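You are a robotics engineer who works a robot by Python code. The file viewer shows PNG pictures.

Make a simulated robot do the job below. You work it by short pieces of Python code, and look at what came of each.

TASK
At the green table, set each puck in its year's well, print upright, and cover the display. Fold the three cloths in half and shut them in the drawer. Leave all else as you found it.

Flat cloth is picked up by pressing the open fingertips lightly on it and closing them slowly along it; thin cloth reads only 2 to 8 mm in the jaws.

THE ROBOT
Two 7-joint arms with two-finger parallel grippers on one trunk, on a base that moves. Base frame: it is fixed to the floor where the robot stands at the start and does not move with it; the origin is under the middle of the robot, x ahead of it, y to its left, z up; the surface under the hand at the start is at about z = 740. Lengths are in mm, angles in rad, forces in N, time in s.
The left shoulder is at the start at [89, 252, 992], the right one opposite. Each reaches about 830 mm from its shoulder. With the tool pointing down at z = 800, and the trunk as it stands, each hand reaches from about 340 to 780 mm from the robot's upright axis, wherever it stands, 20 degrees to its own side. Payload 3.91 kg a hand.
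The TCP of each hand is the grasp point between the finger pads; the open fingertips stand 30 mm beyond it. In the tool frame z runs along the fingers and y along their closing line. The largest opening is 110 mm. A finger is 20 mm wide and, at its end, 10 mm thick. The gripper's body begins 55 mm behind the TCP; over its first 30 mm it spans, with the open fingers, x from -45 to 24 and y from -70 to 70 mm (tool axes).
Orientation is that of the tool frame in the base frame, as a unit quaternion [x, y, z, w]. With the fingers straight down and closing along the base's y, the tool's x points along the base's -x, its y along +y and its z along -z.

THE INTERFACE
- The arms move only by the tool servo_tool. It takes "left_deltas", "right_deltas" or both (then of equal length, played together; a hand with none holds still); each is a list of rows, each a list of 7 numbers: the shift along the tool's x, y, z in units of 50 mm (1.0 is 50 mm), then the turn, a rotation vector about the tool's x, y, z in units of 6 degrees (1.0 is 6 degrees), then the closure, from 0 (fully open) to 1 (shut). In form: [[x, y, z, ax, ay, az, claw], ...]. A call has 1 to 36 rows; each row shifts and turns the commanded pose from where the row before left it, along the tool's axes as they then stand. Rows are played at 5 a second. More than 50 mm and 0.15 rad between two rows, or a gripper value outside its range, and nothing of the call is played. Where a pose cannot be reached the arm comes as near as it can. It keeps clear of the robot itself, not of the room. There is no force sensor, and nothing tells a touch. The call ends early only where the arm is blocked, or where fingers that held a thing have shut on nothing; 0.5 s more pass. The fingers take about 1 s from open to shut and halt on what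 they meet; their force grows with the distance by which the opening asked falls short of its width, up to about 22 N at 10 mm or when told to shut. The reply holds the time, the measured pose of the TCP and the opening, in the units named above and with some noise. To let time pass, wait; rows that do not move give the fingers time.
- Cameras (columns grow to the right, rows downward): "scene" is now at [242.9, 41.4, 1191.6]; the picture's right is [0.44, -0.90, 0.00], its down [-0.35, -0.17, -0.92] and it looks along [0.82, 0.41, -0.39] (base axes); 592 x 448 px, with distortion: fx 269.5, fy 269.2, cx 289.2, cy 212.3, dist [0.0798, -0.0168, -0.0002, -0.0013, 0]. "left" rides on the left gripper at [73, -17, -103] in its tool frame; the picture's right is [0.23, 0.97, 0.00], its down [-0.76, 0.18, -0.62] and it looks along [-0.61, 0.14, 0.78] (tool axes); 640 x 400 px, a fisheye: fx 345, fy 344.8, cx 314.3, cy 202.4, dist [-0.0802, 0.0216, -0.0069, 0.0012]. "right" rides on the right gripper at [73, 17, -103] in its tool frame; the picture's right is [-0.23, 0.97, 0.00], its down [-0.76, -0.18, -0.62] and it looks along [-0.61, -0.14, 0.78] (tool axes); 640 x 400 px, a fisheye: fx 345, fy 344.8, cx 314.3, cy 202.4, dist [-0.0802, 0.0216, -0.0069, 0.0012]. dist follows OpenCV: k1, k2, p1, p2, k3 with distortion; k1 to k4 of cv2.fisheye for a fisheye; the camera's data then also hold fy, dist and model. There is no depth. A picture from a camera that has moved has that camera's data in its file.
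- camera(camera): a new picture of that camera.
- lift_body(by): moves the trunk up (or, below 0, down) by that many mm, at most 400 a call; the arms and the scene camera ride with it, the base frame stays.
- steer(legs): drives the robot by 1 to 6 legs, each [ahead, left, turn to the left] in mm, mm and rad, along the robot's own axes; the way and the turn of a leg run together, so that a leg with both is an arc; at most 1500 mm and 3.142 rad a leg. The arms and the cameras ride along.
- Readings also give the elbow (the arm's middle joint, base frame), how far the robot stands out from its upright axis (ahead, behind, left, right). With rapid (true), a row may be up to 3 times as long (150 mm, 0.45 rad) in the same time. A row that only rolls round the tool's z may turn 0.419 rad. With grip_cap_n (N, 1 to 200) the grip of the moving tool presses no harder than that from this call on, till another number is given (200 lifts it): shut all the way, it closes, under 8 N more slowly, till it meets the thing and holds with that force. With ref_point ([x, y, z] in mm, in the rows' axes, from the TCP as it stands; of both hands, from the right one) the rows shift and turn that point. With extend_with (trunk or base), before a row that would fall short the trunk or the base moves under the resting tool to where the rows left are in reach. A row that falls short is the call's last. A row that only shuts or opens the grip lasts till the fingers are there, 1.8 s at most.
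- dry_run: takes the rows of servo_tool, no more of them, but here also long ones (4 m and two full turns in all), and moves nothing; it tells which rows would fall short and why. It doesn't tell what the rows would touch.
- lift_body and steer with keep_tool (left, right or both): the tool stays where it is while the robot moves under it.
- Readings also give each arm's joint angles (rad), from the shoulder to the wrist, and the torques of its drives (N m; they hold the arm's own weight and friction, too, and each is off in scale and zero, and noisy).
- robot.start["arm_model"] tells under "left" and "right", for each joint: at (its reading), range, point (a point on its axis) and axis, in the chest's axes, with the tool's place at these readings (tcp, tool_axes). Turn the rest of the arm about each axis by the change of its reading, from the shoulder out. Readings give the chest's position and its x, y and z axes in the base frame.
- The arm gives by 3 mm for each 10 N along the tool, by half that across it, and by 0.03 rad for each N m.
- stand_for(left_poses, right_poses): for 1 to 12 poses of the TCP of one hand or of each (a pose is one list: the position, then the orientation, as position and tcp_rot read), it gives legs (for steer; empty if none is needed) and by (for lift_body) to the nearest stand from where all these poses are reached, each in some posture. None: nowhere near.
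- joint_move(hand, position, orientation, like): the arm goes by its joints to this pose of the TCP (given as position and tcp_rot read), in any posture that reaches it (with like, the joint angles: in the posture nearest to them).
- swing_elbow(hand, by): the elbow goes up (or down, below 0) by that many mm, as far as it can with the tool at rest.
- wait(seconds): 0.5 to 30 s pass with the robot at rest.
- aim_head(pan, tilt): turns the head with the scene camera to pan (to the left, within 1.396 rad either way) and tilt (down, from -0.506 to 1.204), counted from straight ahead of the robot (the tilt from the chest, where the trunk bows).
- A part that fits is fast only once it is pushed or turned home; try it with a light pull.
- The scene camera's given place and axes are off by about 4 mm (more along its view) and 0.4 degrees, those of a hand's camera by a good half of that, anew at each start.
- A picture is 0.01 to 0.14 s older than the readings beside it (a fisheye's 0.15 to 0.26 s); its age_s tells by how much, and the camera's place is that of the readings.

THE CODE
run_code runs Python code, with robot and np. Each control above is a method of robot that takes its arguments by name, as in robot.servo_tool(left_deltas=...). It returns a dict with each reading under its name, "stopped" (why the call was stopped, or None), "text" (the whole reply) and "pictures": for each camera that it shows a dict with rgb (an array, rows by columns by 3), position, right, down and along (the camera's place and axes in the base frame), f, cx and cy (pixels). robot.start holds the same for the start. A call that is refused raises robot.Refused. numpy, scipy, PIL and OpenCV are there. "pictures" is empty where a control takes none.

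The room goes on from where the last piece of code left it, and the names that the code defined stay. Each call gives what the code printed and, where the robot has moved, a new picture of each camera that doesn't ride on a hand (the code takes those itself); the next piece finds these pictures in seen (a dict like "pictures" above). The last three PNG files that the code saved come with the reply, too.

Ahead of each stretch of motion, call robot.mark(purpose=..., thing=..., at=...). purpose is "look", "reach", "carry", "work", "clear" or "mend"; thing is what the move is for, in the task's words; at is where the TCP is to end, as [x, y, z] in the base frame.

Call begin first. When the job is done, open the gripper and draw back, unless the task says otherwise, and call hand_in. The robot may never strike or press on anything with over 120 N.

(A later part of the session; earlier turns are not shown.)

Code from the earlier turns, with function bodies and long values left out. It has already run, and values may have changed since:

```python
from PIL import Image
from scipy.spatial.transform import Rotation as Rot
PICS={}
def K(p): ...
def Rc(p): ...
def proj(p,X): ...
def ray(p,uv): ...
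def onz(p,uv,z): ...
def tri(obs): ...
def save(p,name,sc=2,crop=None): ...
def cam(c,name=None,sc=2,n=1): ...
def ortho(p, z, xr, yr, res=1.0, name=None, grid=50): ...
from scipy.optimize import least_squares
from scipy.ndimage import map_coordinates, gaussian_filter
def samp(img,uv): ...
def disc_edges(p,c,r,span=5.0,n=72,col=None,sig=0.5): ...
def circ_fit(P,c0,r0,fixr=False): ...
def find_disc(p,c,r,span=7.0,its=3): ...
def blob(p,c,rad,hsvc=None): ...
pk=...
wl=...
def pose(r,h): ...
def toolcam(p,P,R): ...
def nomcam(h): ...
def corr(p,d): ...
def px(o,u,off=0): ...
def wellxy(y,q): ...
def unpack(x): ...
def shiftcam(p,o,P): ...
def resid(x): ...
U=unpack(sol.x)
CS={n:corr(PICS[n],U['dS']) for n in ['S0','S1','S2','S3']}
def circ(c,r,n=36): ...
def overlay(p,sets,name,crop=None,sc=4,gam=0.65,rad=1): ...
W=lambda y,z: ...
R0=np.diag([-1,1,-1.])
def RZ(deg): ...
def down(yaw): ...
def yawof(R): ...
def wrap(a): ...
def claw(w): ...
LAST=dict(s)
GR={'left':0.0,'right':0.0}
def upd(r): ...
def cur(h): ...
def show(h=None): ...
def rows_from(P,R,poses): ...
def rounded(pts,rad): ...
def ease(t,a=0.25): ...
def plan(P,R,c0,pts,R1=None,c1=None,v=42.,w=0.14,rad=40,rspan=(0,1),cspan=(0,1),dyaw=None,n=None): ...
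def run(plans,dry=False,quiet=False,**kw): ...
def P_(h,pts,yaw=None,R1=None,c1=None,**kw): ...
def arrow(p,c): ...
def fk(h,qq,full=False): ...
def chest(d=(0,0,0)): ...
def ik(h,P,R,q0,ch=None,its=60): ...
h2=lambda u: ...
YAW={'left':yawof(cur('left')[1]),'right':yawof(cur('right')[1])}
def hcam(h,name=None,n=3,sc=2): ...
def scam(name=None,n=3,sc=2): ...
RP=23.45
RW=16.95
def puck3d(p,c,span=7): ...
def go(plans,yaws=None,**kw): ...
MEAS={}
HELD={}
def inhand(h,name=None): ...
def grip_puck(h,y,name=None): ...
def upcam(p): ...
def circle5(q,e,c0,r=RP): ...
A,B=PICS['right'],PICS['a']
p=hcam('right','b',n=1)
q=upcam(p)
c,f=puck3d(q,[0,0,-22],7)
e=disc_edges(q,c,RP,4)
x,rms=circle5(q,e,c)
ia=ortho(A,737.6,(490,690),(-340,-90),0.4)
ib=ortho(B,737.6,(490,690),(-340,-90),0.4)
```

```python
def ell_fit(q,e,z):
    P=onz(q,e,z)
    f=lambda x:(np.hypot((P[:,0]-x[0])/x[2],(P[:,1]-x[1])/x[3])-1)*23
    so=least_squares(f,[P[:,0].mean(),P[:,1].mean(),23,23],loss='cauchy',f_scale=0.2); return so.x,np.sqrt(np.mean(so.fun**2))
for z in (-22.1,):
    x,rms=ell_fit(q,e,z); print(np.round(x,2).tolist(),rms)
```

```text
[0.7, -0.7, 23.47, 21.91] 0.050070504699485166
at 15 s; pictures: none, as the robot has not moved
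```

```python
def inhand(h,name=None,z=-22.0,p=None):
    p=p or hcam(h,name); q=upcam(p); c=np.array([0,0,z])
    for k in range(3):
        e=disc_edges(q,c,RP-0.4,5 if k==0 else 3); x,rms=ell_fit(q,e,c[2])
        c=q['position']+(np.array([x[0],x[1],c[2]])-q['position'])*RP/x[2]
    a,sc_,_=arrow(q,c); HELD[h]=(R0@c,a)
    print('in hand: top at (tool)',R0@c,'axes',np.round(x[2:],2).tolist(),'arrow rel',a,'n',len(e),'rms %.2f'%rms,'w',LAST[h+'_gripper_width']); return p
inhand('right')
DISP={'right':np.array([U['w'][0]+2,U['w'][1]-2,753.4,U['w'][2]]),'left':np.array([U['w'][0]-1.5,U['w'][1]-1,750,U['w'][2]])}
def wloc(y): i=int(y)-2019; return np.array([((i//4)-0.5)*80,((i%4)-1.5)*70,0])
def wpos(D,y): return D[:3]+RZ(np.degrees(D[3]))@wloc(y)
def carry(h,y,yawref,zc=835,hover=12,**kw):
    D=DISP[h]; c,a=HELD[h]; yaw=yawref+wrap(np.degrees(D[3])+180-a-yawref); R=down(yaw)
    T=wpos(D,y)+[0,0,16+6+hover]-R@c; P=cur(h)[0]; d=T-P; d[2]=0; d/=np.linalg.norm(d)
    ps=P_(h,[[P[0],P[1],zc],[T[0]-d[0]*15,T[1]-d[1]*15,zc],T],yaw=yaw,rad=45,rspan=(0.06,0.97),**kw)
    robot.mark(purpose='carry',thing=y+' puck',at=[round(float(v)) for v in T])
    return go({h:ps},{h:yaw},grip_cap_n=8)
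carry('right','2021',69); show('right'); p=inhand('right','R21')
ortho(p,759.4,(540,830),(-130,260),0.3,'a',50)
```

```text
in hand: top at (tool) [-0.6 -0.7 22. ] axes [23.45, 21.9] arrow rel 118.0 n 72 rms 0.05 w 45.6
right rows 21 at [634.4  92.5 809.2] err [ 1.  -0.7 -0.2] rot err deg [ 0.3  0.  -0.3] w 47.2 q [2.213, -0.021, -1.567, 1.532, 1.585, -1.571, 0.386]
right [634.4  92.5 809.2] yaw 66.9 z-axis [-0.001, 0.004, -1.0] w 47.2 q [2.213, -0.021, -1.567, 1.532, 1.585, -1.571, 0.386] elbow [599.2, -215.0, 997.9]
t 19.8 stopped None chest [251.4, 0.1, 1005.2] base [179.2, 1.4, -0.001]
in hand: top at (tool) [-2.1 -1.6 23.6] axes [23.45, 22.67] arrow rel 116.0 n 72 rms 0.07 w 47.2
at 20 s; pictures: scene, R21.png, a.png
```

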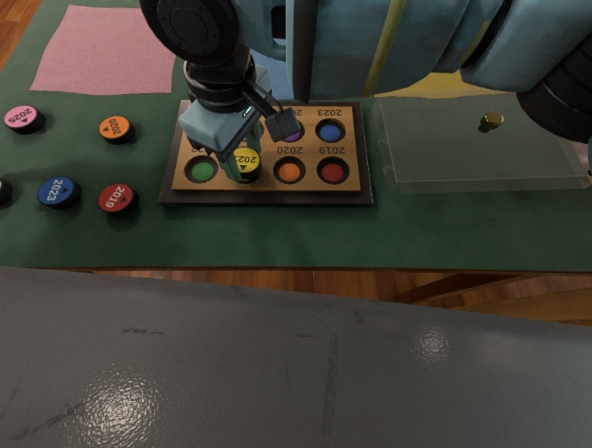

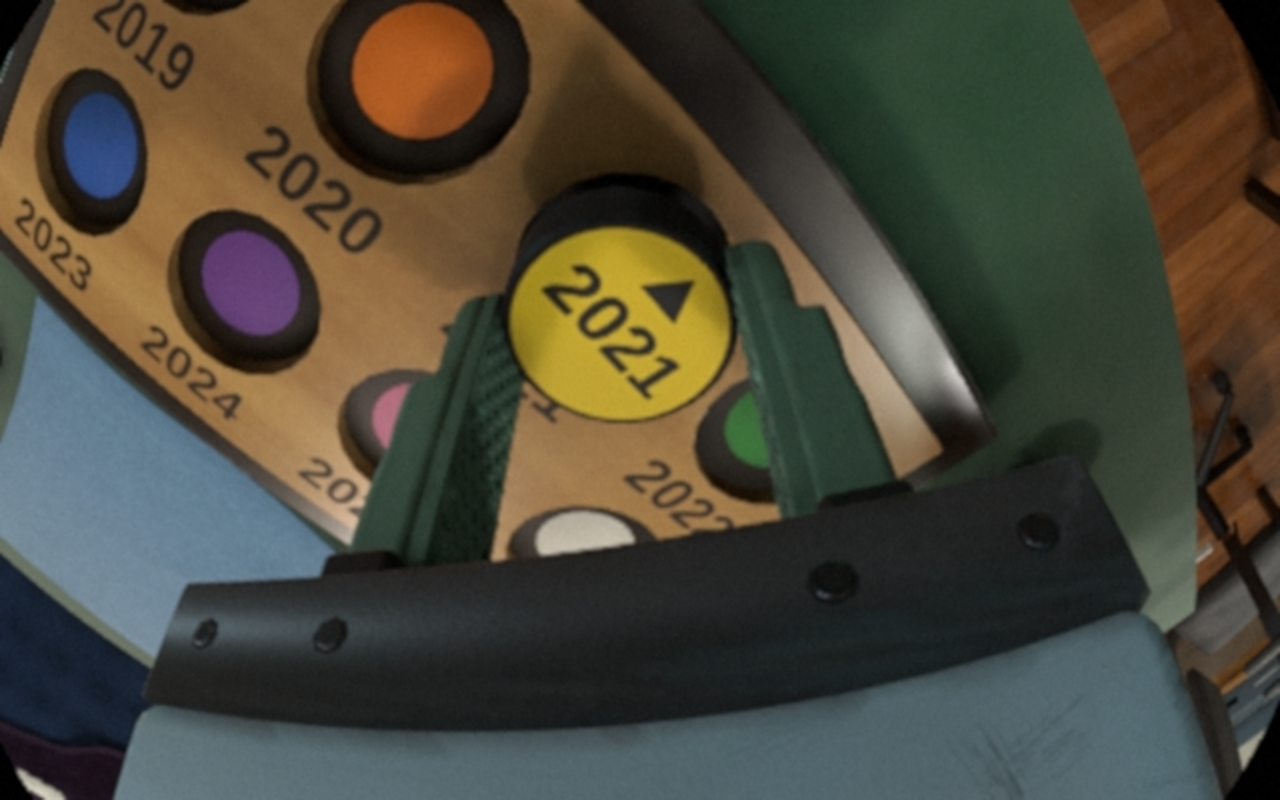

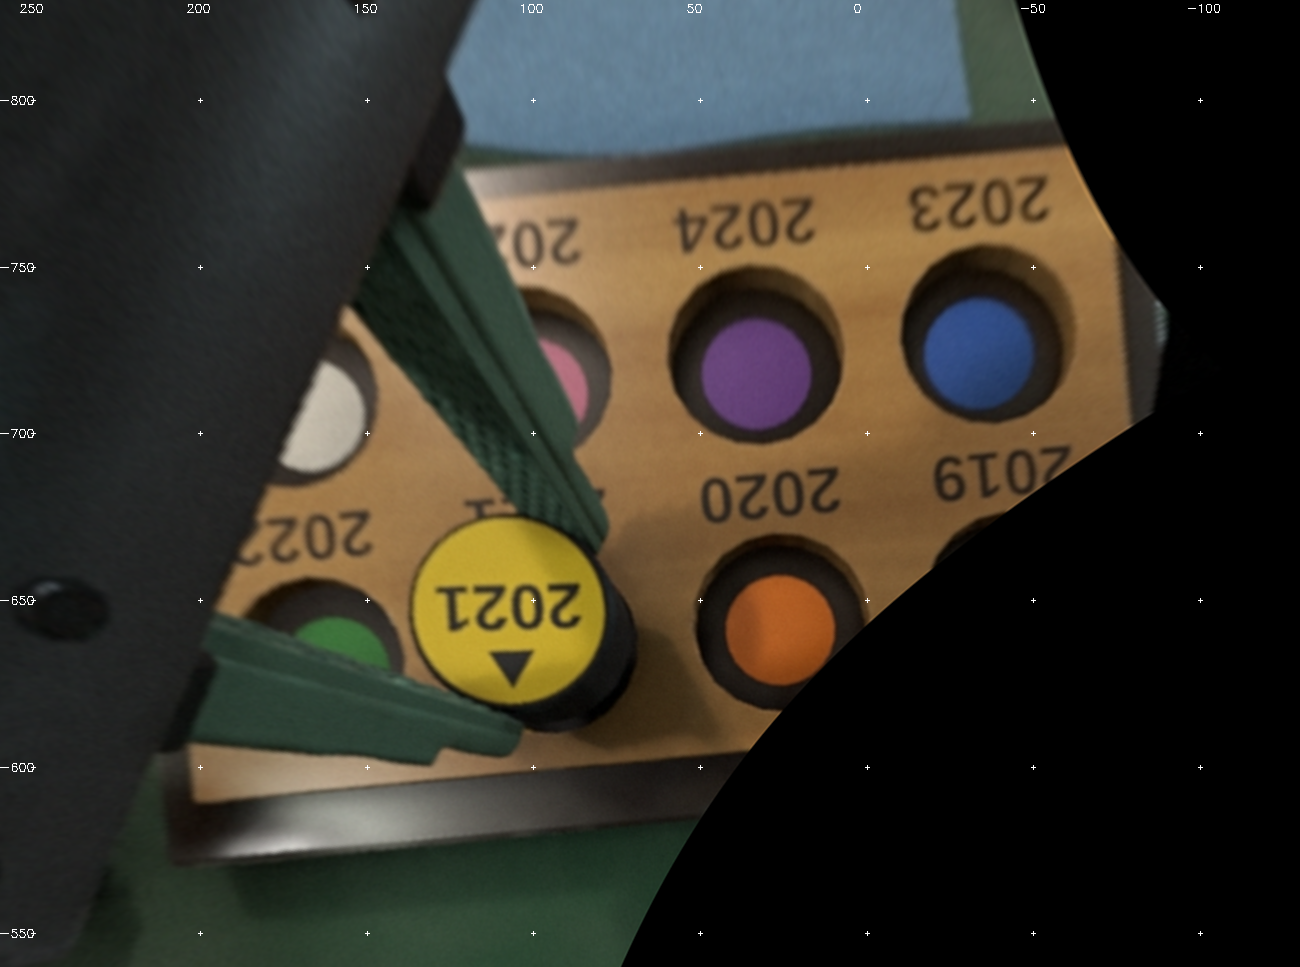

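```python
FILLED=set()
def edge_pts(p,img,C,N,span,sign):
    """along normals N at points C: strongest edge of the given sign (+1: brighter outward)"""
    rs=np.arange(-span,span+0.01,0.1); out=[]
    for k,(c,n) in enumerate(zip(C,N)):
        uv=proj(p,c+rs[:,None]*n)
        if uv.min()<2 or uv[:,0].max()>img.shape[1]-3 or uv[:,1].max()>img.shape[0]-3: continue
        v=samp(img,uv).max(1); g=sign*np.gradient(gaussian_filter(v,3,mode='nearest')); i=int(np.argmax(g))
        if i<3 or i>len(rs)-4 or g[i]<1.2: continue
        w=np.clip(g-0.5*g[i],0,None); lo=hi=i
        while lo>0 and w[lo-1]>0: lo-=1
        while hi<len(w)-1 and w[hi+1]>0: hi+=1
        ii=np.arange(lo,hi+1); t=(w[ii]*ii).sum()/w[ii].sum()
        out.append([k,np.interp(t,np.arange(len(rs)),uv[:,0]),np.interp(t,np.arange(len(rs)),uv[:,1])])
    return np.array(out).reshape(-1,3)
def occluded(p,X):
    """hidden by the gripper or the puck it holds?"""
    P,R=p['tool']; o=R.T@(p['position']-P); Xt=(X-P)@R; w=LAST[p['hand']+'_gripper_width']/2; hid=np.zeros(len(X),bool)
    for t in np.linspace(0.1,1,90):
        Y=o+(Xt-o)*t; ay=np.abs(Y[:,1])
        hid|=(Y[:,2]<-53)&(Y[:,2]>-110)&(Y[:,0]<26)&(ay<62)
        hid|=(Y[:,2]<32)&(np.abs(Y[:,0])<13)&(ay>w-2)&(ay<w+20)
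        if p.get('held',True): hid|=(Y[:,2]>19)&(Y[:,2]<41)&(np.hypot(Y[:,0],Y[:,1])<28)
    return hid
PAN=[-75.,95.,-142.5,142.5]; RIM=26.5; ZR=6.0
def Dmat(D): return Rot.from_rotvec([D[4],D[5],0]).as_matrix()@RZ(np.degrees(D[3]))
def fit_disp(p,D0,free=False,name=None,panel=True):
    global PAN,RIM,ZR
    img=np.stack([gaussian_filter(p['rgb'][...,k].astype(float),0.5) for k in range(3)],-1)
    D=np.r_[D0[:4],0,0,PAN,RIM,ZR]; a=np.linspace(0,2*np.pi,60,endpoint=False); un=np.c_[np.cos(a),np.sin(a),0*a]
    for span in (5,2.5,1.5):
        Rm=Dmat(D); obs=[]; co=Rm.T@(p['position']-D[:3])
        def add(kind,par,C,N,sign):
            X=D[:3]+C@Rm.T; m=~occluded(p,X) if 'tool' in p else np.ones(len(X),bool)
            for y in FILLED:
                for t in np.linspace(0,1,12):
                    Y=C+(co-C)*(t*(17-C[:,2])/(co[2]-C[:,2]))[:,None]; m&=np.hypot(*(Y-wloc(y))[:,:2].T)>27
            e=edge_pts(p,img,X[m],N[m]@Rm.T,span,sign)
            if len(e): obs.append((kind,par,ray(p,e[:,1:]),e[:,1:]))
        for y in wl:
            if y in FILLED: continue
            add('d',y,wloc(y)+RW*un,un,-1)
            v=co-wloc(y); v[2]=0; v/=np.linalg.norm(v); m=un@v>0.15
            add('r',y,wloc(y)+D[10]*un[m]+[0,0,D[11]],un[m],1)
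        if panel:
          for k in range(4):
            n=np.zeros(3); n[k//2]=(-1,1)[k%2]; t=np.arange(D[8]+6,D[9]-5,4) if k<2 else np.arange(D[6]+6,D[7]-5,4)
            C=np.zeros((len(t),3)); C[:,k//2]=D[6+k]; C[:,1-k//2]=t; C[:,2]=D[11]; add('e',k,C,np.tile(n,(len(t),1)),-1)
        def f(x,split=False):
            Rm=Dmat(x); o=Rm.T@(p['position']-x[:3]); out=[]
            for kind,par,d,_ in obs:
                dd=d@Rm; z=0 if kind=='d' else x[11]; P=o+dd*((z-o[2])/dd[:,2])[:,None]
                if kind=='e': out.append((P[:,par//2]-x[6+par])*0.5)
                else: out.append(np.hypot(*(P-wloc(par))[:,:2].T)-(RW if kind=='d' else x[10]))
            if split: return out
            return np.concatenate(out)
        def g(x):
            r=f(x)/0.3; fs=0.7 if span<3 else 3; r=np.sign(r)*fs*np.sqrt(np.log1p((r/fs)**2))
            return np.r_[r,x[4:6]/0.004,(x[6:]-np.r_[PAN,RIM,ZR])/(5 if free else 0.01)]
        D=least_squares(g,D,x_scale=[1,1,1,.01,.01,.01,1,1,1,1,1,1]).x
    rs=f(D,True); al=np.concatenate(rs)
    print('display',D[:3],'deg %.2f tilt'%np.degrees(D[3]),np.degrees(D[4:6]),'inliers %d/%d'%((np.abs(al)<0.4).sum(),len(al)),' '.join('%s%s:%d(%.2f)'%(o[0],str(o[1])[-2:],len(r),np.median(r)) for o,r in zip(obs,rs)))
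    if free: print('panel',D[6:10],'rim',np.round(D[10:],2).tolist())
    if name:
        Rm=Dmat(D); overlay(p,[D[:3]+np.vstack([circ(wloc(y),RW) for y in wl])@Rm.T,D[:3]+np.vstack([circ(wloc(y)+[0,0,D[11]],D[10]) for y in wl])@Rm.T],name,None,2,0.8)
    return D
p=PICS['R21']; D=fit_disp(p,DISP['right'],name='a',panel=False,free=True)
Rm=Dmat(D)
print((onz(p,h2([(942,452),(590,5)]),D[2]+6)-D[:3])@Rm)
DT=np.r_[U['w'][:2],U['zw'],U['w'][2]]
print((onz(CS['S5'],h2([(344,380),(721,381),(709,212),(374,209)]),762)-DT[:3])@RZ(np.degrees(DT[3])))
print((onz(CS['S5'],h2([(318,404),(747,407),(720,204),(362,201)]),756)-DT[:3])@RZ(np.degrees(DT[3])))
```

```text
display [679.9  64.4 753.2] deg 5.38 tilt [ 0.1 -0.4] inliers 300/300 r19:1(0.08) d20:51(0.10) r20:14(0.02) d22:21(-0.02) r22:5(0.09) d23:60(0.13) r23:27(-0.01) d24:60(-0.00) r24:27(-0.04) r25:7(0.06) d26:13(-0.06) r26:14(-0.03)
panel [ -75.    95.  -142.5  142.5] rim [26.31, 6.29]
[[-76.7 145.8   6.3]
 [-78.5 -19.1   6.6]]
[[ -79.9  143.6    5.9]
 [ -78.3 -145.8    5.9]
 [  92.7 -151.     5.9]
 [  92.1  146.6    5.9]]
[[ -97.6  162.    -0.1]
 [ -97.6 -165.1   -0.1]
 [ 108.2 -163.6   -0.1]
 [ 107.2  161.6   -0.1]]
at 20 s; pictures: a.png
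```

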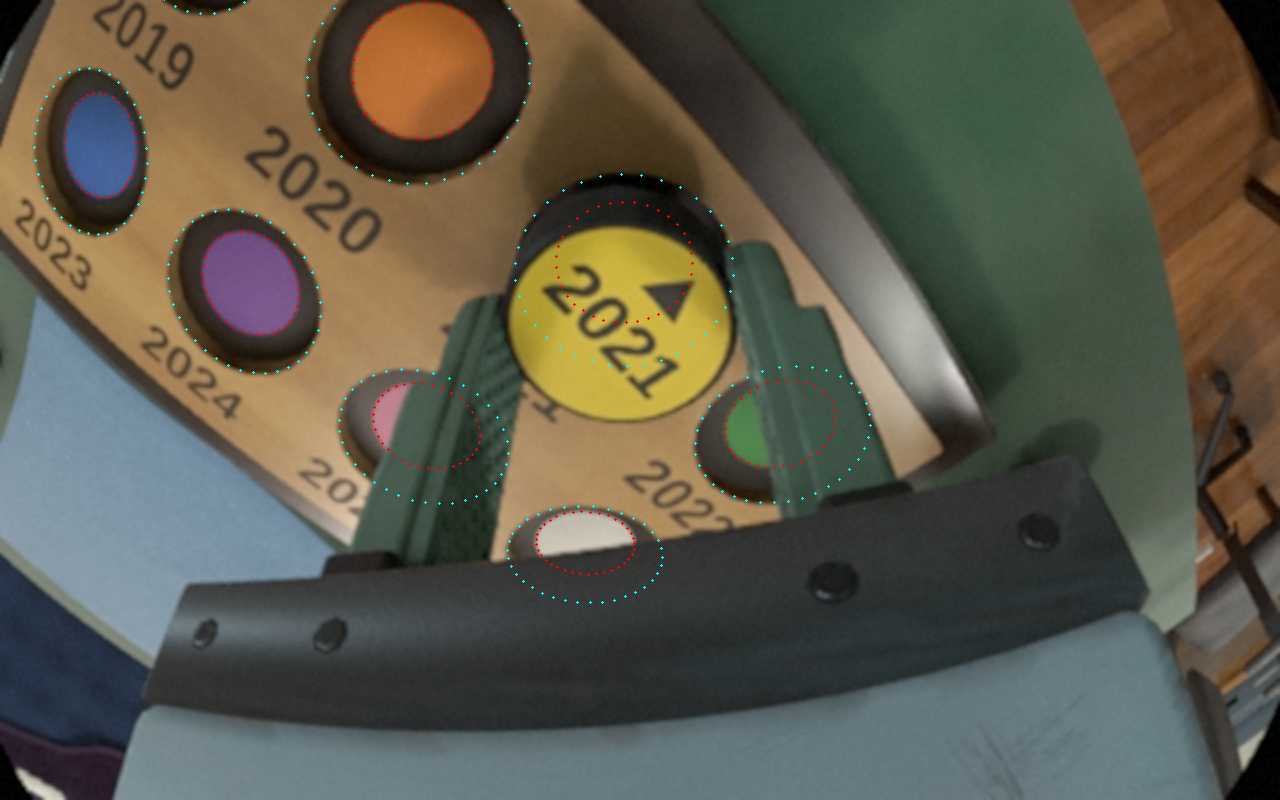

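```python
PAN=[-78.,92.,-146.,146.]; RIM=26.3; ZR=6.3
D=fit_disp(p,D,free=True); PAN=list(D[6:10])
def inhand(h,name=None,z=-22.0,p=None):
    p=p or hcam(h,name); q=upcam(p); c=np.array([0,0,z])
    for k in range(3):
        e=disc_edges(q,c,RP-0.4,5 if k==0 else 3); x,rms=ell_fit(q,e,z); c[:2]=x[:2]
    a=np.mean([arrow(q,c)[0]]); HELD[h]=(R0@c,a)
    print('in hand: top at (tool)',R0@c,'axes',np.round(x[2:],2).tolist(),'arrow rel',a,'n',len(e),'rms %.2f'%rms,'w',LAST[h+'_gripper_width']); return p
inhand('right',p=p)
def lower(h,y,D,name='a'):
    c,a=HELD[h]; yaw=YAW[h]+wrap(np.degrees(D[3])+180-a-YAW[h]); R=down(yaw)
    T=D[:3]+Dmat(D)@wloc(y)+[0,0,16]-R@c; P,Rn=cur(h); print('shift',T-P,'turn %.1f'%(yaw-YAW[h]))
    ps=[(T+[0,0,dz],R,GR[h]) for dz in (min(14,P[2]-T[2]-2),9.5,6,2.5,0)]
    robot.mark(purpose='carry',thing=y+' puck',at=[round(float(v)) for v in T])
    go({h:ps},{h:yaw}); DISP[h]=D[:4].copy()
    p=inhand(h,name); D2=fit_disp(p,D); P,R=cur(h)
    print('puck top off its seat',P+R@HELD[h][0]-(D2[:3]+Dmat(D2)@wloc(y)+[0,0,16]))
lower('right','2021',D)
```

```text
display [679.9  64.4 753.2] deg 5.38 tilt [ 0.1 -0.4] inliers 367/367 r19:1(0.08) d20:51(0.11) r20:14(0.03) d22:21(-0.02) r22:5(0.09) d23:60(0.13) r23:27(-0.02) d24:60(-0.00) r24:27(-0.04) r25:7(0.06) d26:13(-0.06) r26:14(-0.03) e0:16(-0.01) e1:40(-0.01) e2:11(0.01)
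panel [ -77.2   93.6 -145.1  146. ] rim [26.31, 6.3]
in hand: top at (tool) [-1.2 -1.3 22. ] axes [23.14, 22.37] arrow rel 116.0 n 72 rms 0.07 w 47.2
shift [  0.7   2.4 -18.2] turn 2.5
right rows 5 at [635.2  95.4 792.6] err [0.1 0.5 1.6] rot err deg [-0.3 -0.   0. ] w 47.2 q [2.187, -0.035, -1.588, 1.515, 1.557, -1.557, 0.339]
in hand: top at (tool) [-1.3 -1.9 22. ] axes [23.21, 22.43] arrow rel 116.0 n 72 rms 0.06 w 47.2
display [680.3  64.1 752.4] deg 5.36 tilt [ 0.1 -0.6] inliers 338/338 d20:45(0.06) r20:14(0.03) d22:19(-0.04) r22:13(-0.01) d23:60(0.11) r23:27(-0.02) d24:60(-0.00) r24:27(-0.03) d25:13(0.13) r25:9(0.16) e0:14(-0.01) e1:37(0.01)
puck top off its seat [0.2 0.6 2.5]
at 21 s; pictures: scene, a.png
```

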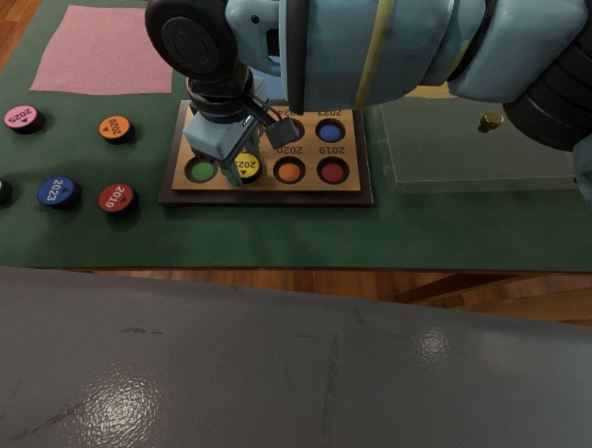

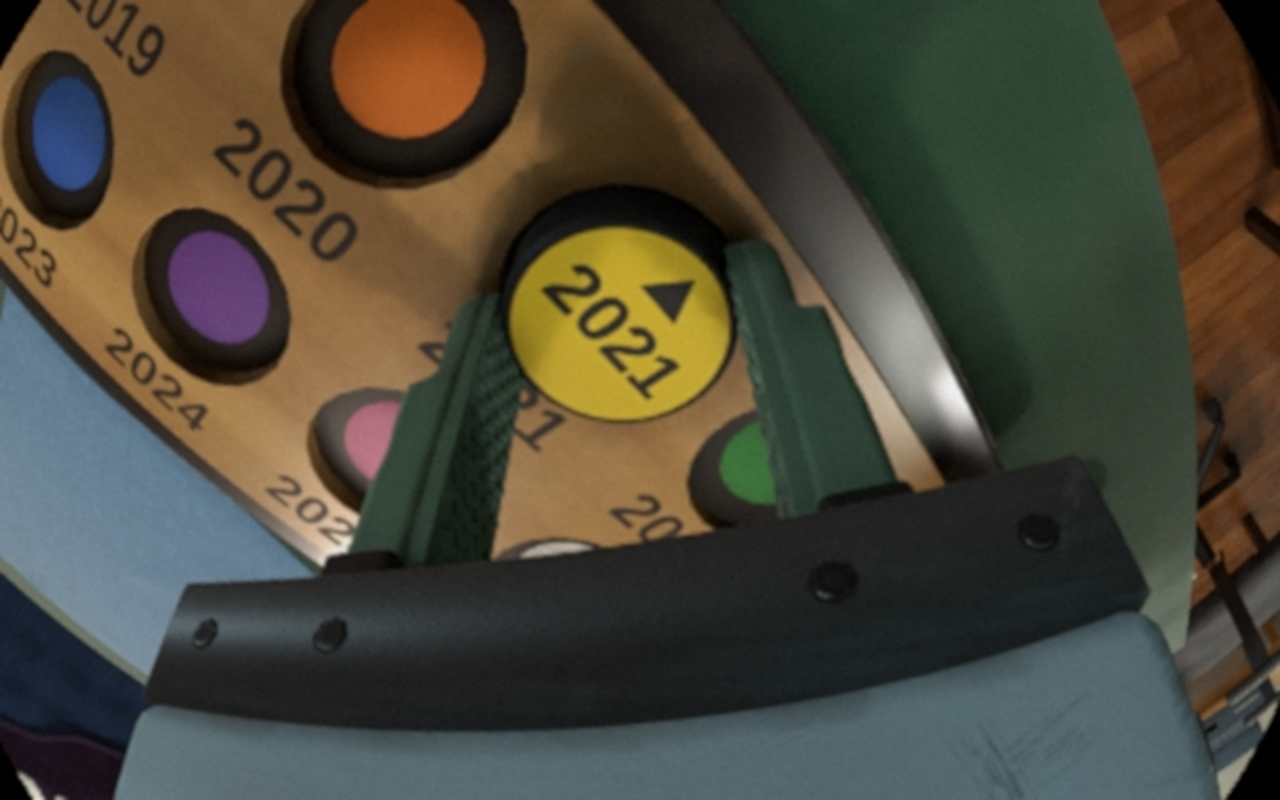

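```python
def release_then(h,pts,yaw,w_end,purpose,thing,wopen=60,**kw):
    P,R=cur(h); robot.mark(purpose='clear',thing=kw.pop('prev'),at=[round(float(v)) for v in P+[0,0,18]])
    r=go({h:[(P,R,claw(wopen))]},quiet=True)
    robot.mark(purpose=purpose,thing=thing,at=[round(float(v)) for v in pts[-1]])
    P,R=cur(h); L=rounded([P]+pts,kw.get('rad',40))[1][-1]; f0=min(0.5,22/L)
    ps=P_(h,pts,yaw=yaw,c1=claw(w_end),rspan=(f0,1),cspan=(f0*1.5,0.9),**kw)
    return go({h:ps},{h:yaw})
P=cur('right')[0]
release_then('right',[P+[0,0,85],[725,-290,885]],-85,70,'clear','2021 puck',prev='2021 puck',rad=60)
FILLED.add('2021')
def grip_puck(h,y,name=None):
    c,a=MEAS[y]; P,R=cur(h); T=c+[0,0,22.0]
    ps=P_(h,[[T[0],T[1],P[2]-12],T],yaw=YAW[h],v=16,rad=12)
    ps+=[(ps[-1][0],ps[-1][1],ps[-1][2]),(ps[-1][0],ps[-1][1],claw(40))]
    robot.mark(purpose='reach',thing=y+' puck',at=[round(float(v)) for v in T])
    go({h:ps},grip_cap_n=8); inhand(h,name)
grip_puck('left','2026','a'); show()
p=scam('S6'); save(p,'b',5,(150,80,390,220))
```

```text
right rows 27 at [ 726.7 -290.9  882.4] err [ 1.7 -0.9 -2.6] rot err deg [-0.1  0.4  0.2] w 69.0 q [2.379, 0.888, -1.578, 1.695, 1.703, -1.691, 2.293]
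left rows 6 at [557.1 469.1 771.9] err [ 0.  -0.2  0.3] rot err deg [-0.1  0.  -0. ] w 48.4 q [2.21, 1.646, -1.679, 2.129, 1.518, -1.487, 0.0]
in hand: top at (tool) [-0.7  0.5 22. ] axes [23.53, 23.03] arrow rel 159.0 n 72 rms 0.04 w 48.4
left [557.1 469.1 771.9] yaw -27.9 z-axis [-0.0, -0.002, -1.0] w 48.4 q [2.21, 1.646, -1.679, 2.129, 1.518, -1.487, 0.0] elbow [273.0, 586.1, 988.9]
right [ 726.7 -290.8  882.5] yaw -84.7 z-axis [-0.007, -0.002, -1.0] w 69.0 q [2.379, 0.888, -1.578, 1.695, 1.703, -1.691, 2.292] elbow [497.1, -492.0, 1033.1]
t 31.2 stopped None chest [251.5, -0.0, 1004.5] base [179.2, 1.4, -0.001]
at 31 s; pictures: scene, a.png, S6.png, b.png
```

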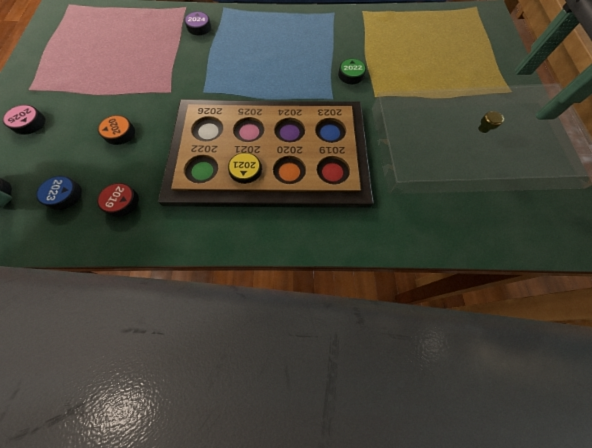

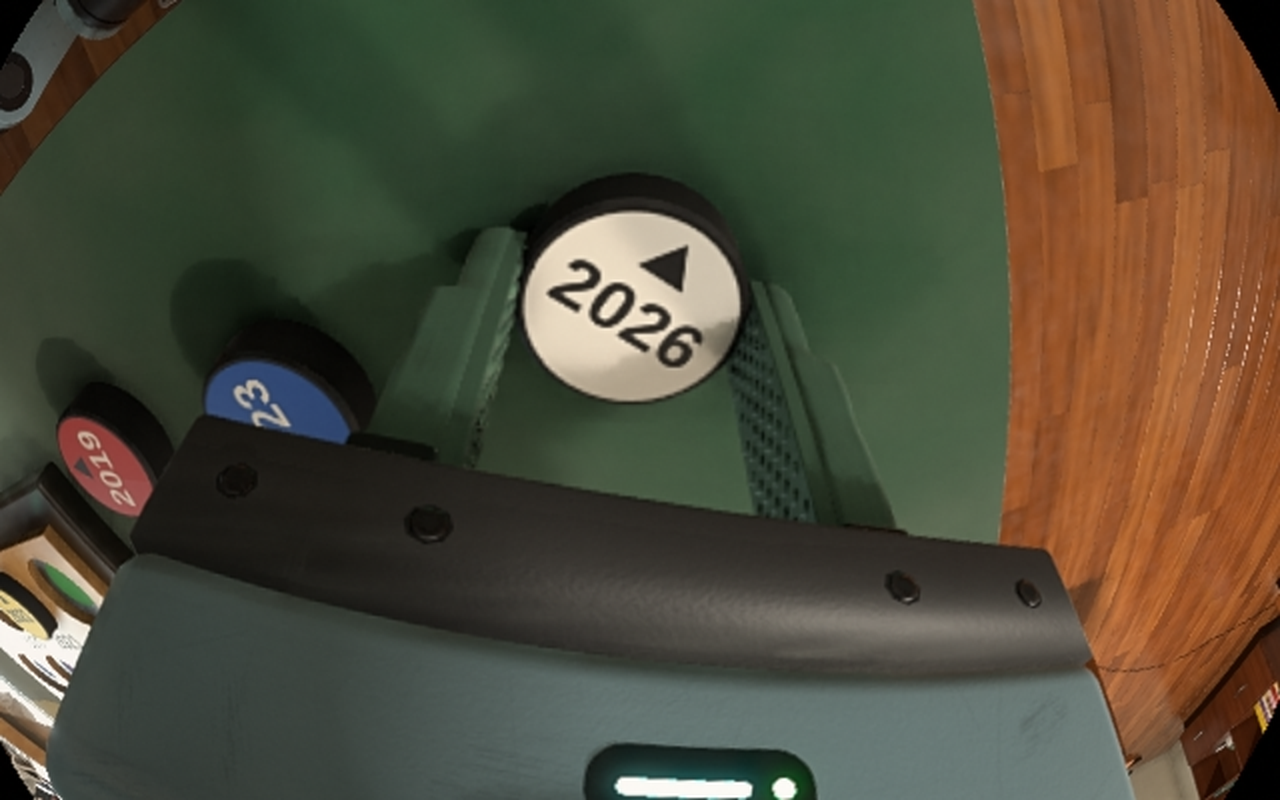

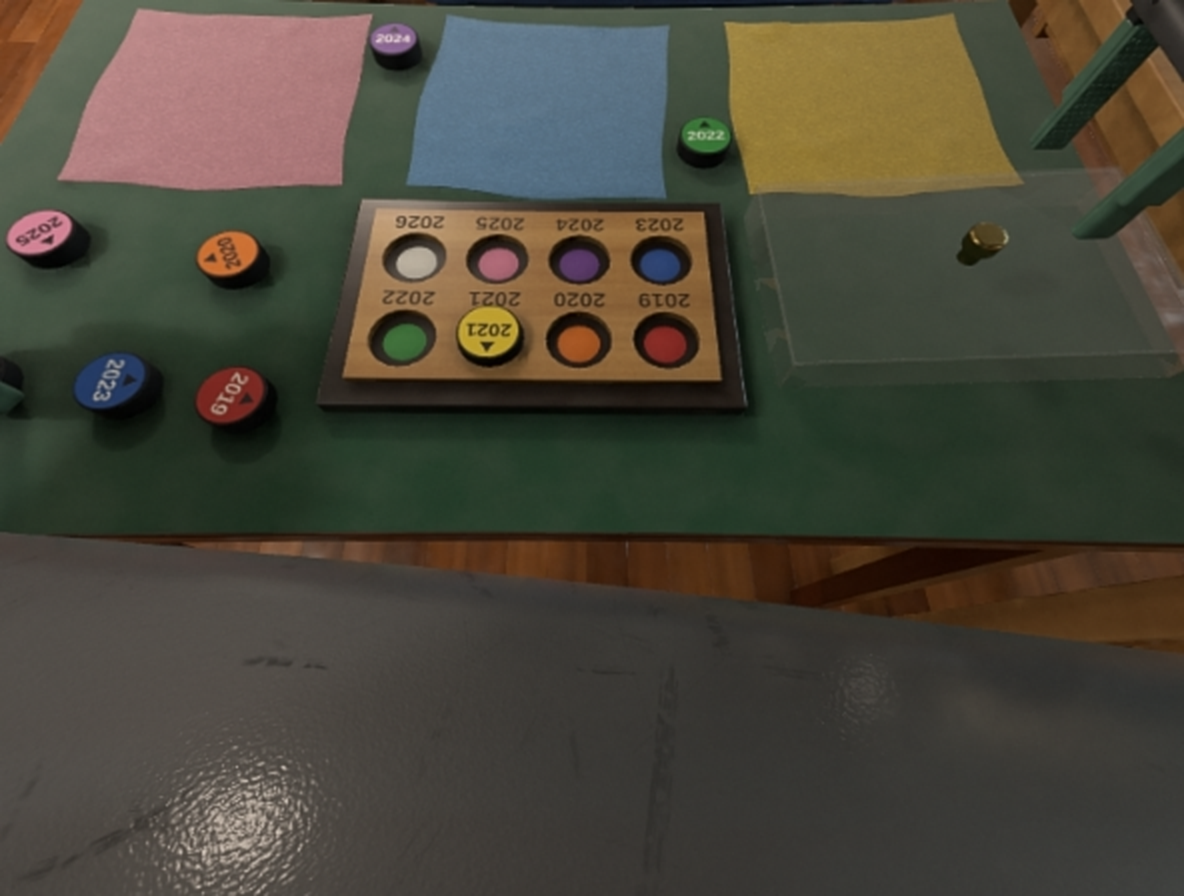

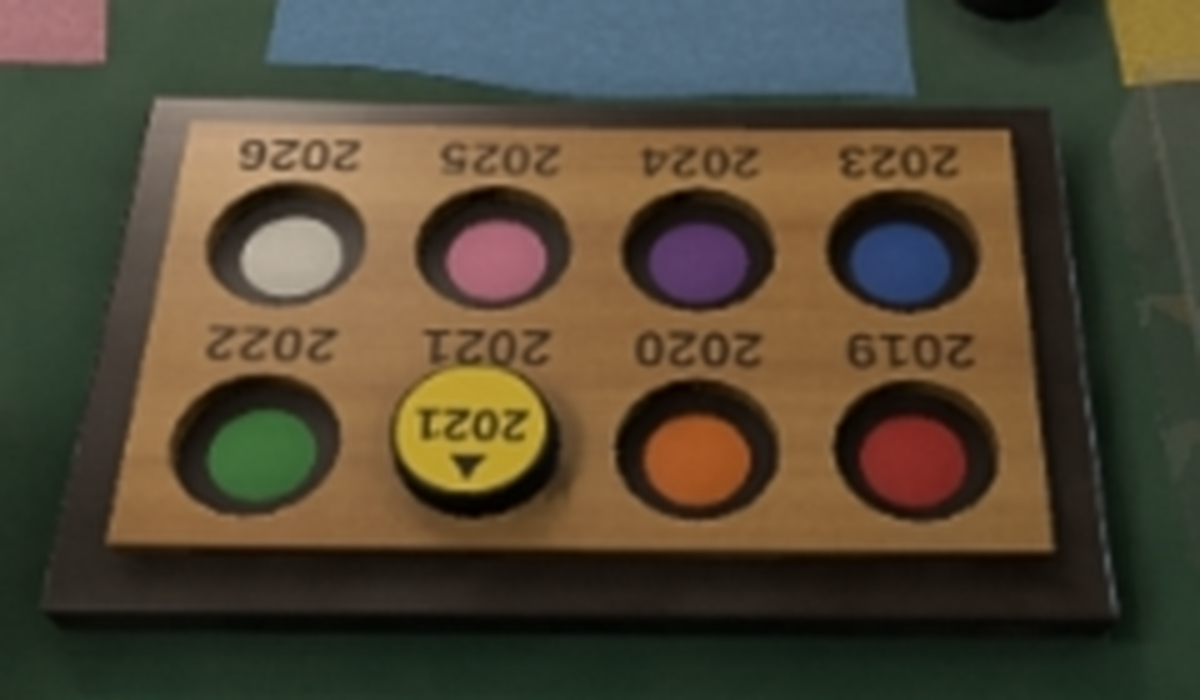

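```python
def seat(p,D,y):
    Rm=Dmat(D); c0=D[:3]+Rm@(wloc(y)+[0,0,16]); c,f=puck3d(p,c0,5); a=arrow(p,c)[0]
    print(' seat',y,Rm.T@(c-c0),'n',f['n'],'rms %.2f'%f['rms'],'print off by %.0f'%wrap(a-np.degrees(D[3])-180))
carry('left','2026',27,zc=824); p=inhand('left','L26'); D=fit_disp(p,DISP['left']); seat(p,D,'2021')
```

```text
left rows 12 at [703.8 169.7 804.7] err [ 0.1 -1.  -1.3] rot err deg [ 0.4  0.1 -0.1] w 48.4 q [2.274, 0.665, -1.656, 1.805, 1.614, -1.525, 1.592]
in hand: top at (tool) [-0.3  0.3 22. ] axes [23.47, 23.03] arrow rel 159.0 n 72 rms 0.06 w 48.4
display [673.6  64.9 749.7] deg 4.99 tilt [0.3 0.4] inliers 275/275 d22:33(0.05) r22:11(-0.00) d23:7(-0.05) r23:8(0.18) d24:35(0.01) r24:13(0.08) d25:60(0.07) r25:28(0.05) e0:1(-0.04) e1:51(-0.08) e3:28(-0.29)
Traceback (most recent call last):
  File "code23", line 5, in <module>
    carry('left','2026',27,zc=824); p=inhand('left','L26'); D=fit_disp(p,DISP['left']); seat(p,D,'2021')
                                                                                        ~~~~^^^^^^^^^^^^
  File "code23", line 3, in seat
    Rm=Dmat(D); c0=D[:3]+Rm@(wloc(y)+[0,0,16]); c,f=puck3d(p,c0,5); a=arrow(p,c)[0]
                                                    ~~~~~~^^^^^^^^
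  File "code14", line 16, in puck3d
    c=p['position']+(f['c']-p['position'])*RP/f['r']
                     ~^^^^^
TypeError: 'NoneType' object is not subscriptable
at 34 s; pictures: scene, L26.png
```

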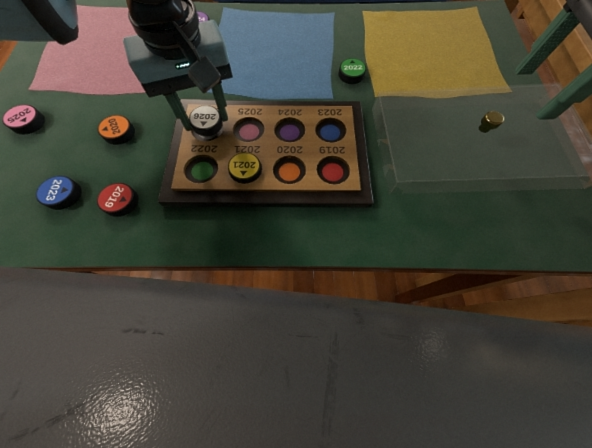

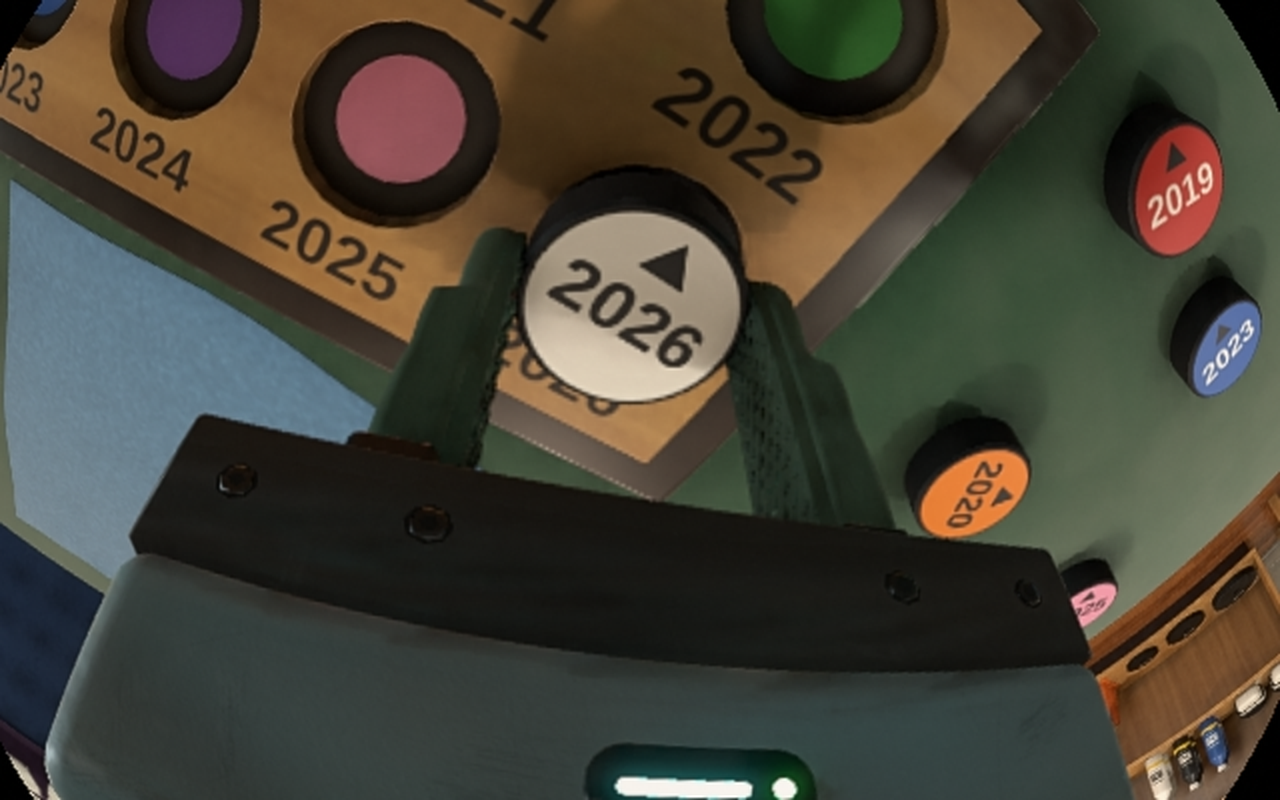

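```python
def seat(p,D,y):
    Rm=Dmat(D); c0=D[:3]+Rm@(wloc(y)+[0,0,16])
    try:
        c,f=puck3d(p,c0,5); a=arrow(p,c)[0]
        print(' seat',y,Rm.T@(c-c0),'n',f['n'],'rms %.2f'%f['rms'],'print off by %.0f'%wrap(a-np.degrees(D[3])-180))
    except Exception as ex: print(' seat',y,'not in view')
lower('left','2026',D); print(LAST['left_joint torques'])
```

```text
shift [  0.3   2.8 -16.7] turn -0.1
left rows 5 at [703.4 172.8 790.2] err [-0.7  0.3  2.2] rot err deg [0.1 0.  0.1] w 48.4 q [2.246, 0.677, -1.663, 1.81, 1.588, -1.501, 1.587]
in hand: top at (tool) [-0.2  0.2 22. ] axes [23.22, 23.02] arrow rel 158.0 n 72 rms 0.06 w 48.4
display [672.6  65.2 749.5] deg 4.95 tilt [0.4 0.3] inliers 260/260 d22:32(0.03) r22:12(0.14) r23:9(0.15) d24:36(0.01) r24:14(0.02) d25:60(0.06) r25:26(0.09) e0:1(-0.11) e1:42(-0.07) e3:28(-0.24)
puck top off its seat [ 0.1 -0.2  2.2]
[14.74, -1.49, 7.23, 0.11, 0.04, 0.03, -0.1]
at 35 s; pictures: scene, a.png
```

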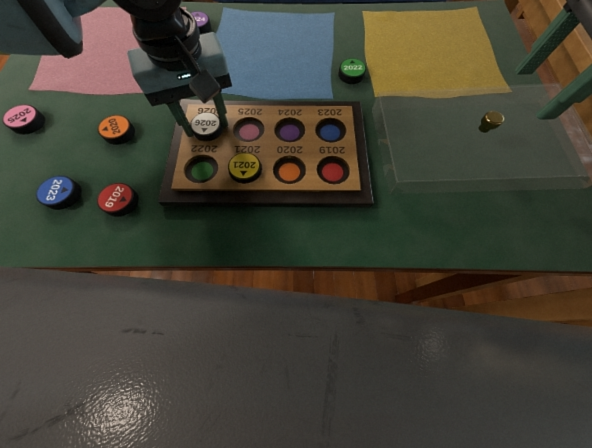

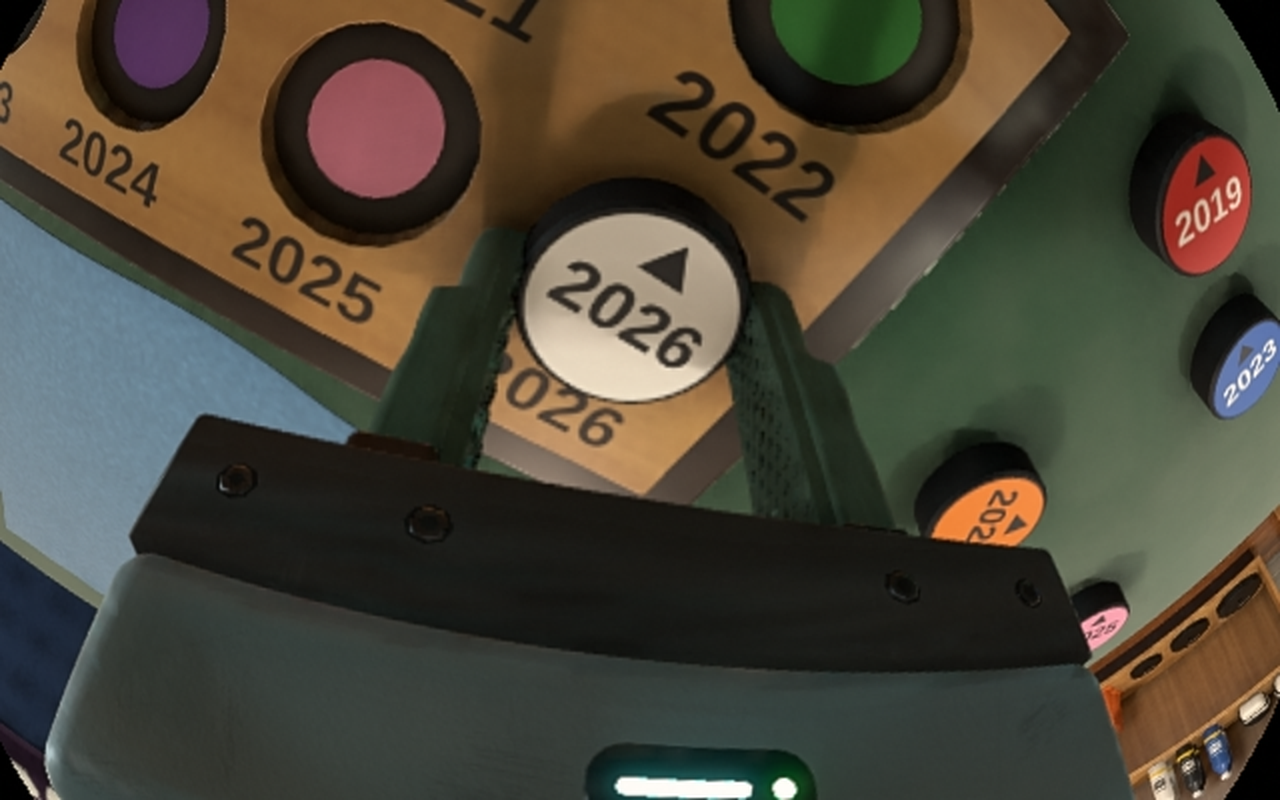

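```python
def next_puck(h,prev,y,yaw,off=(-1.5,-1),zh=812,ztop=750,w=68):
    P=cur(h)[0]; T=np.array([pk[y][0]+off[0],pk[y][1]+off[1],zh])
    release_then(h,[[P[0],P[1],zh+16],T],yaw,w,'reach',y+' puck',prev=prev+' puck',rad=30)
    FILLED.add(prev)
    p=hcam(h,'H'+y); c,f=puck3d(p,[T[0],T[1],ztop],9); a,sc_,_=arrow(p,c); MEAS[y]=(c,a)
    print(y,c,'n',f['n'],'rms %.2f'%f['rms'],'arrow',a,round(sc_,2))
    return f['n']>55 and f['rms']<0.2 and np.linalg.norm(c-[T[0],T[1],ztop])<7
ok=next_puck('left','2026','2019',30)
p=scam(); Ds=fit_disp(p,DT); seat(p,Ds,'2021'); seat(p,Ds,'2026')
if ok: grip_puck('left','2019','a')
```

```text
left rows 7 at [563.2 282.9 809.2] err [-1.   1.5 -2.8] rot err deg [-0.2 -0.2 -0.3] w 67.9 q [2.283, 1.213, -1.634, 2.374, 1.599, -1.555, 1.677]
2019 [561.5 283.9 750.7] n 72 rms 0.05 arrow -103.0 0.54
display [673.9  63.7 756.9] deg 5.17 tilt [-0.1  0.1] inliers 687/703 d19:60(0.04) r19:27(0.01) d20:60(0.09) r20:27(0.07) d22:35(0.06) r22:27(0.03) d23:60(0.05) r23:27(-0.08) d24:56(-0.23) r24:27(-0.02) d25:60(0.05) r25:27(0.06) e0:71(0.04) e1:59(-0.08) e2:40(-0.04) e3:40(-0.21)
 seat 2021 [ 3.7  1.7 -5.3] n 72 rms 0.20 print off by -1
 seat 2026 [ 4.1  1.2 -5.1] n 62 rms 0.17 print off by -3
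left rows 6 at [561.8 284.2 772.7] err [0.3 0.3 0. ] rot err deg [0.3 0.2 0.5] w 48.4 q [2.227, 1.206, -1.712, 2.37, 1.494, -1.489, 1.691]
in hand: top at (tool) [-1.4  0.3 22. ] axes [23.51, 23.0] arrow rel -134.0 n 72 rms 0.05 w 48.4
at 41 s; pictures: scene, H2019.png, a.png
```

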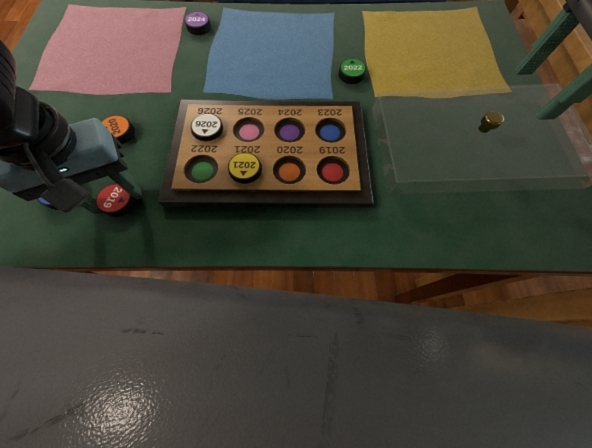

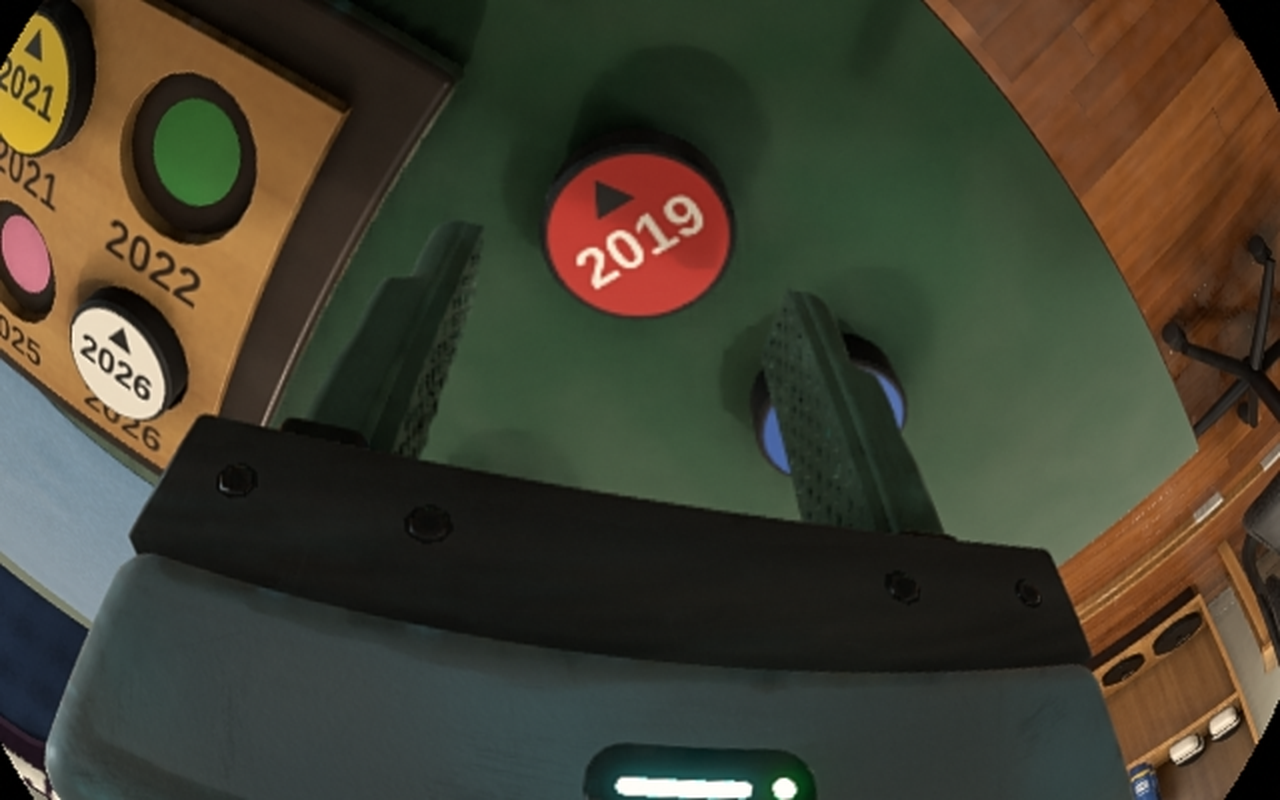

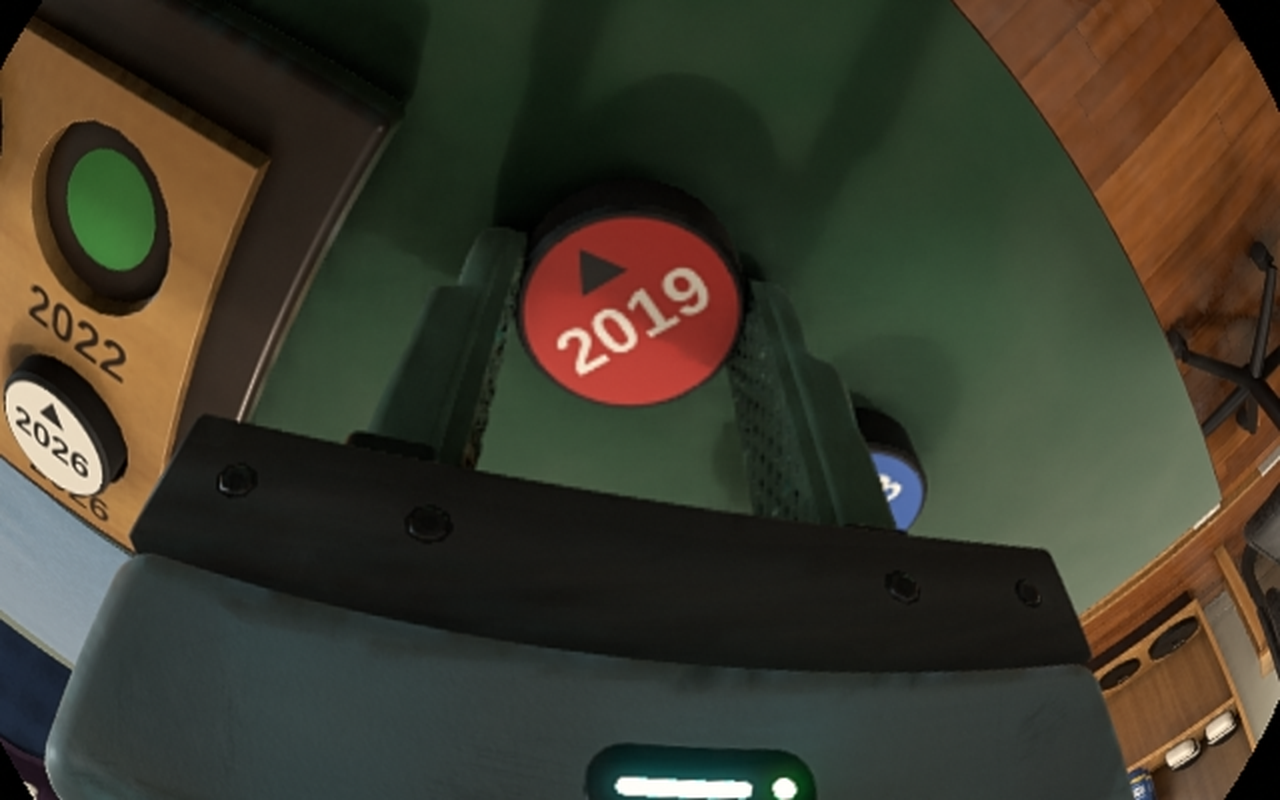

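```python
def seat2(views,y):
    A=np.zeros((3,3)); b=np.zeros(3)
    for p,D in views:
        Rm=Dmat(D); f=find_disc(p,D[:3]+Rm@(wloc(y)+[0,0,17]),RP,4)
        if f is None or f['n']<30: continue
        o=Rm.T@(p['position']-D[:3])-wloc(y); d=Rm.T@(f['c']-p['position']); d/=np.linalg.norm(d); M=np.eye(3)-np.outer(d,d); A+=M; b+=M@o
    return np.linalg.solve(A,b)
ph=PICS['H2019']; ph['held']=False; Dh=fit_disp(ph,DISP['left'])
print('2026 top centre in its well',seat2([(p,Ds),(ph,Dh)],'2026')); seat(ph,Dh,'2026')
carry('left','2019',-42,zc=826); p=inhand('left','L19'); D=fit_disp(p,DISP['left']); seat(p,D,'2021')
```

```text
display [669.9  65.4 749.2] deg 4.91 tilt [0.2 0.3] inliers 202/215 d22:60(0.05) r22:27(0.09) d25:47(-0.00) r25:21(0.14) e0:16(0.19) e1:17(-0.00) e3:27(-0.03)
2026 top centre in its well [-1.3 -1.2 17.2]
 seat 2026 [ 2.7 -2.7 -1.5] n 69 rms 0.20 print off by -1
left rows 13 at [640.5 -42.7 806. ] err [-1.1 -0.2  0.3] rot err deg [-0.2  0.1 -0.2] w 48.0 q [2.241, 0.126, -1.614, 1.667, 1.609, -1.525, 0.82]
in hand: top at (tool) [-2.2  0.4 22. ] axes [23.38, 22.86] arrow rel -134.0 n 72 rms 0.09 w 48.0
display [674.1  63.1 751.7] deg 5.01 tilt [ 0.3 -0. ] inliers 353/363 d20:60(0.01) r20:27(0.10) d22:15(0.07) r22:9(0.20) d23:14(0.02) r23:9(0.07) d24:50(-0.11) r24:27(0.09) d25:60(-0.00) r25:27(0.14) e0:22(0.13) e1:35(-0.07) e2:8(-0.05)
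 seat 2021 [ 0.9  1.9 -0.9] n 47 rms 0.05 print off by -5
at 44 s; pictures: scene, L19.png
```

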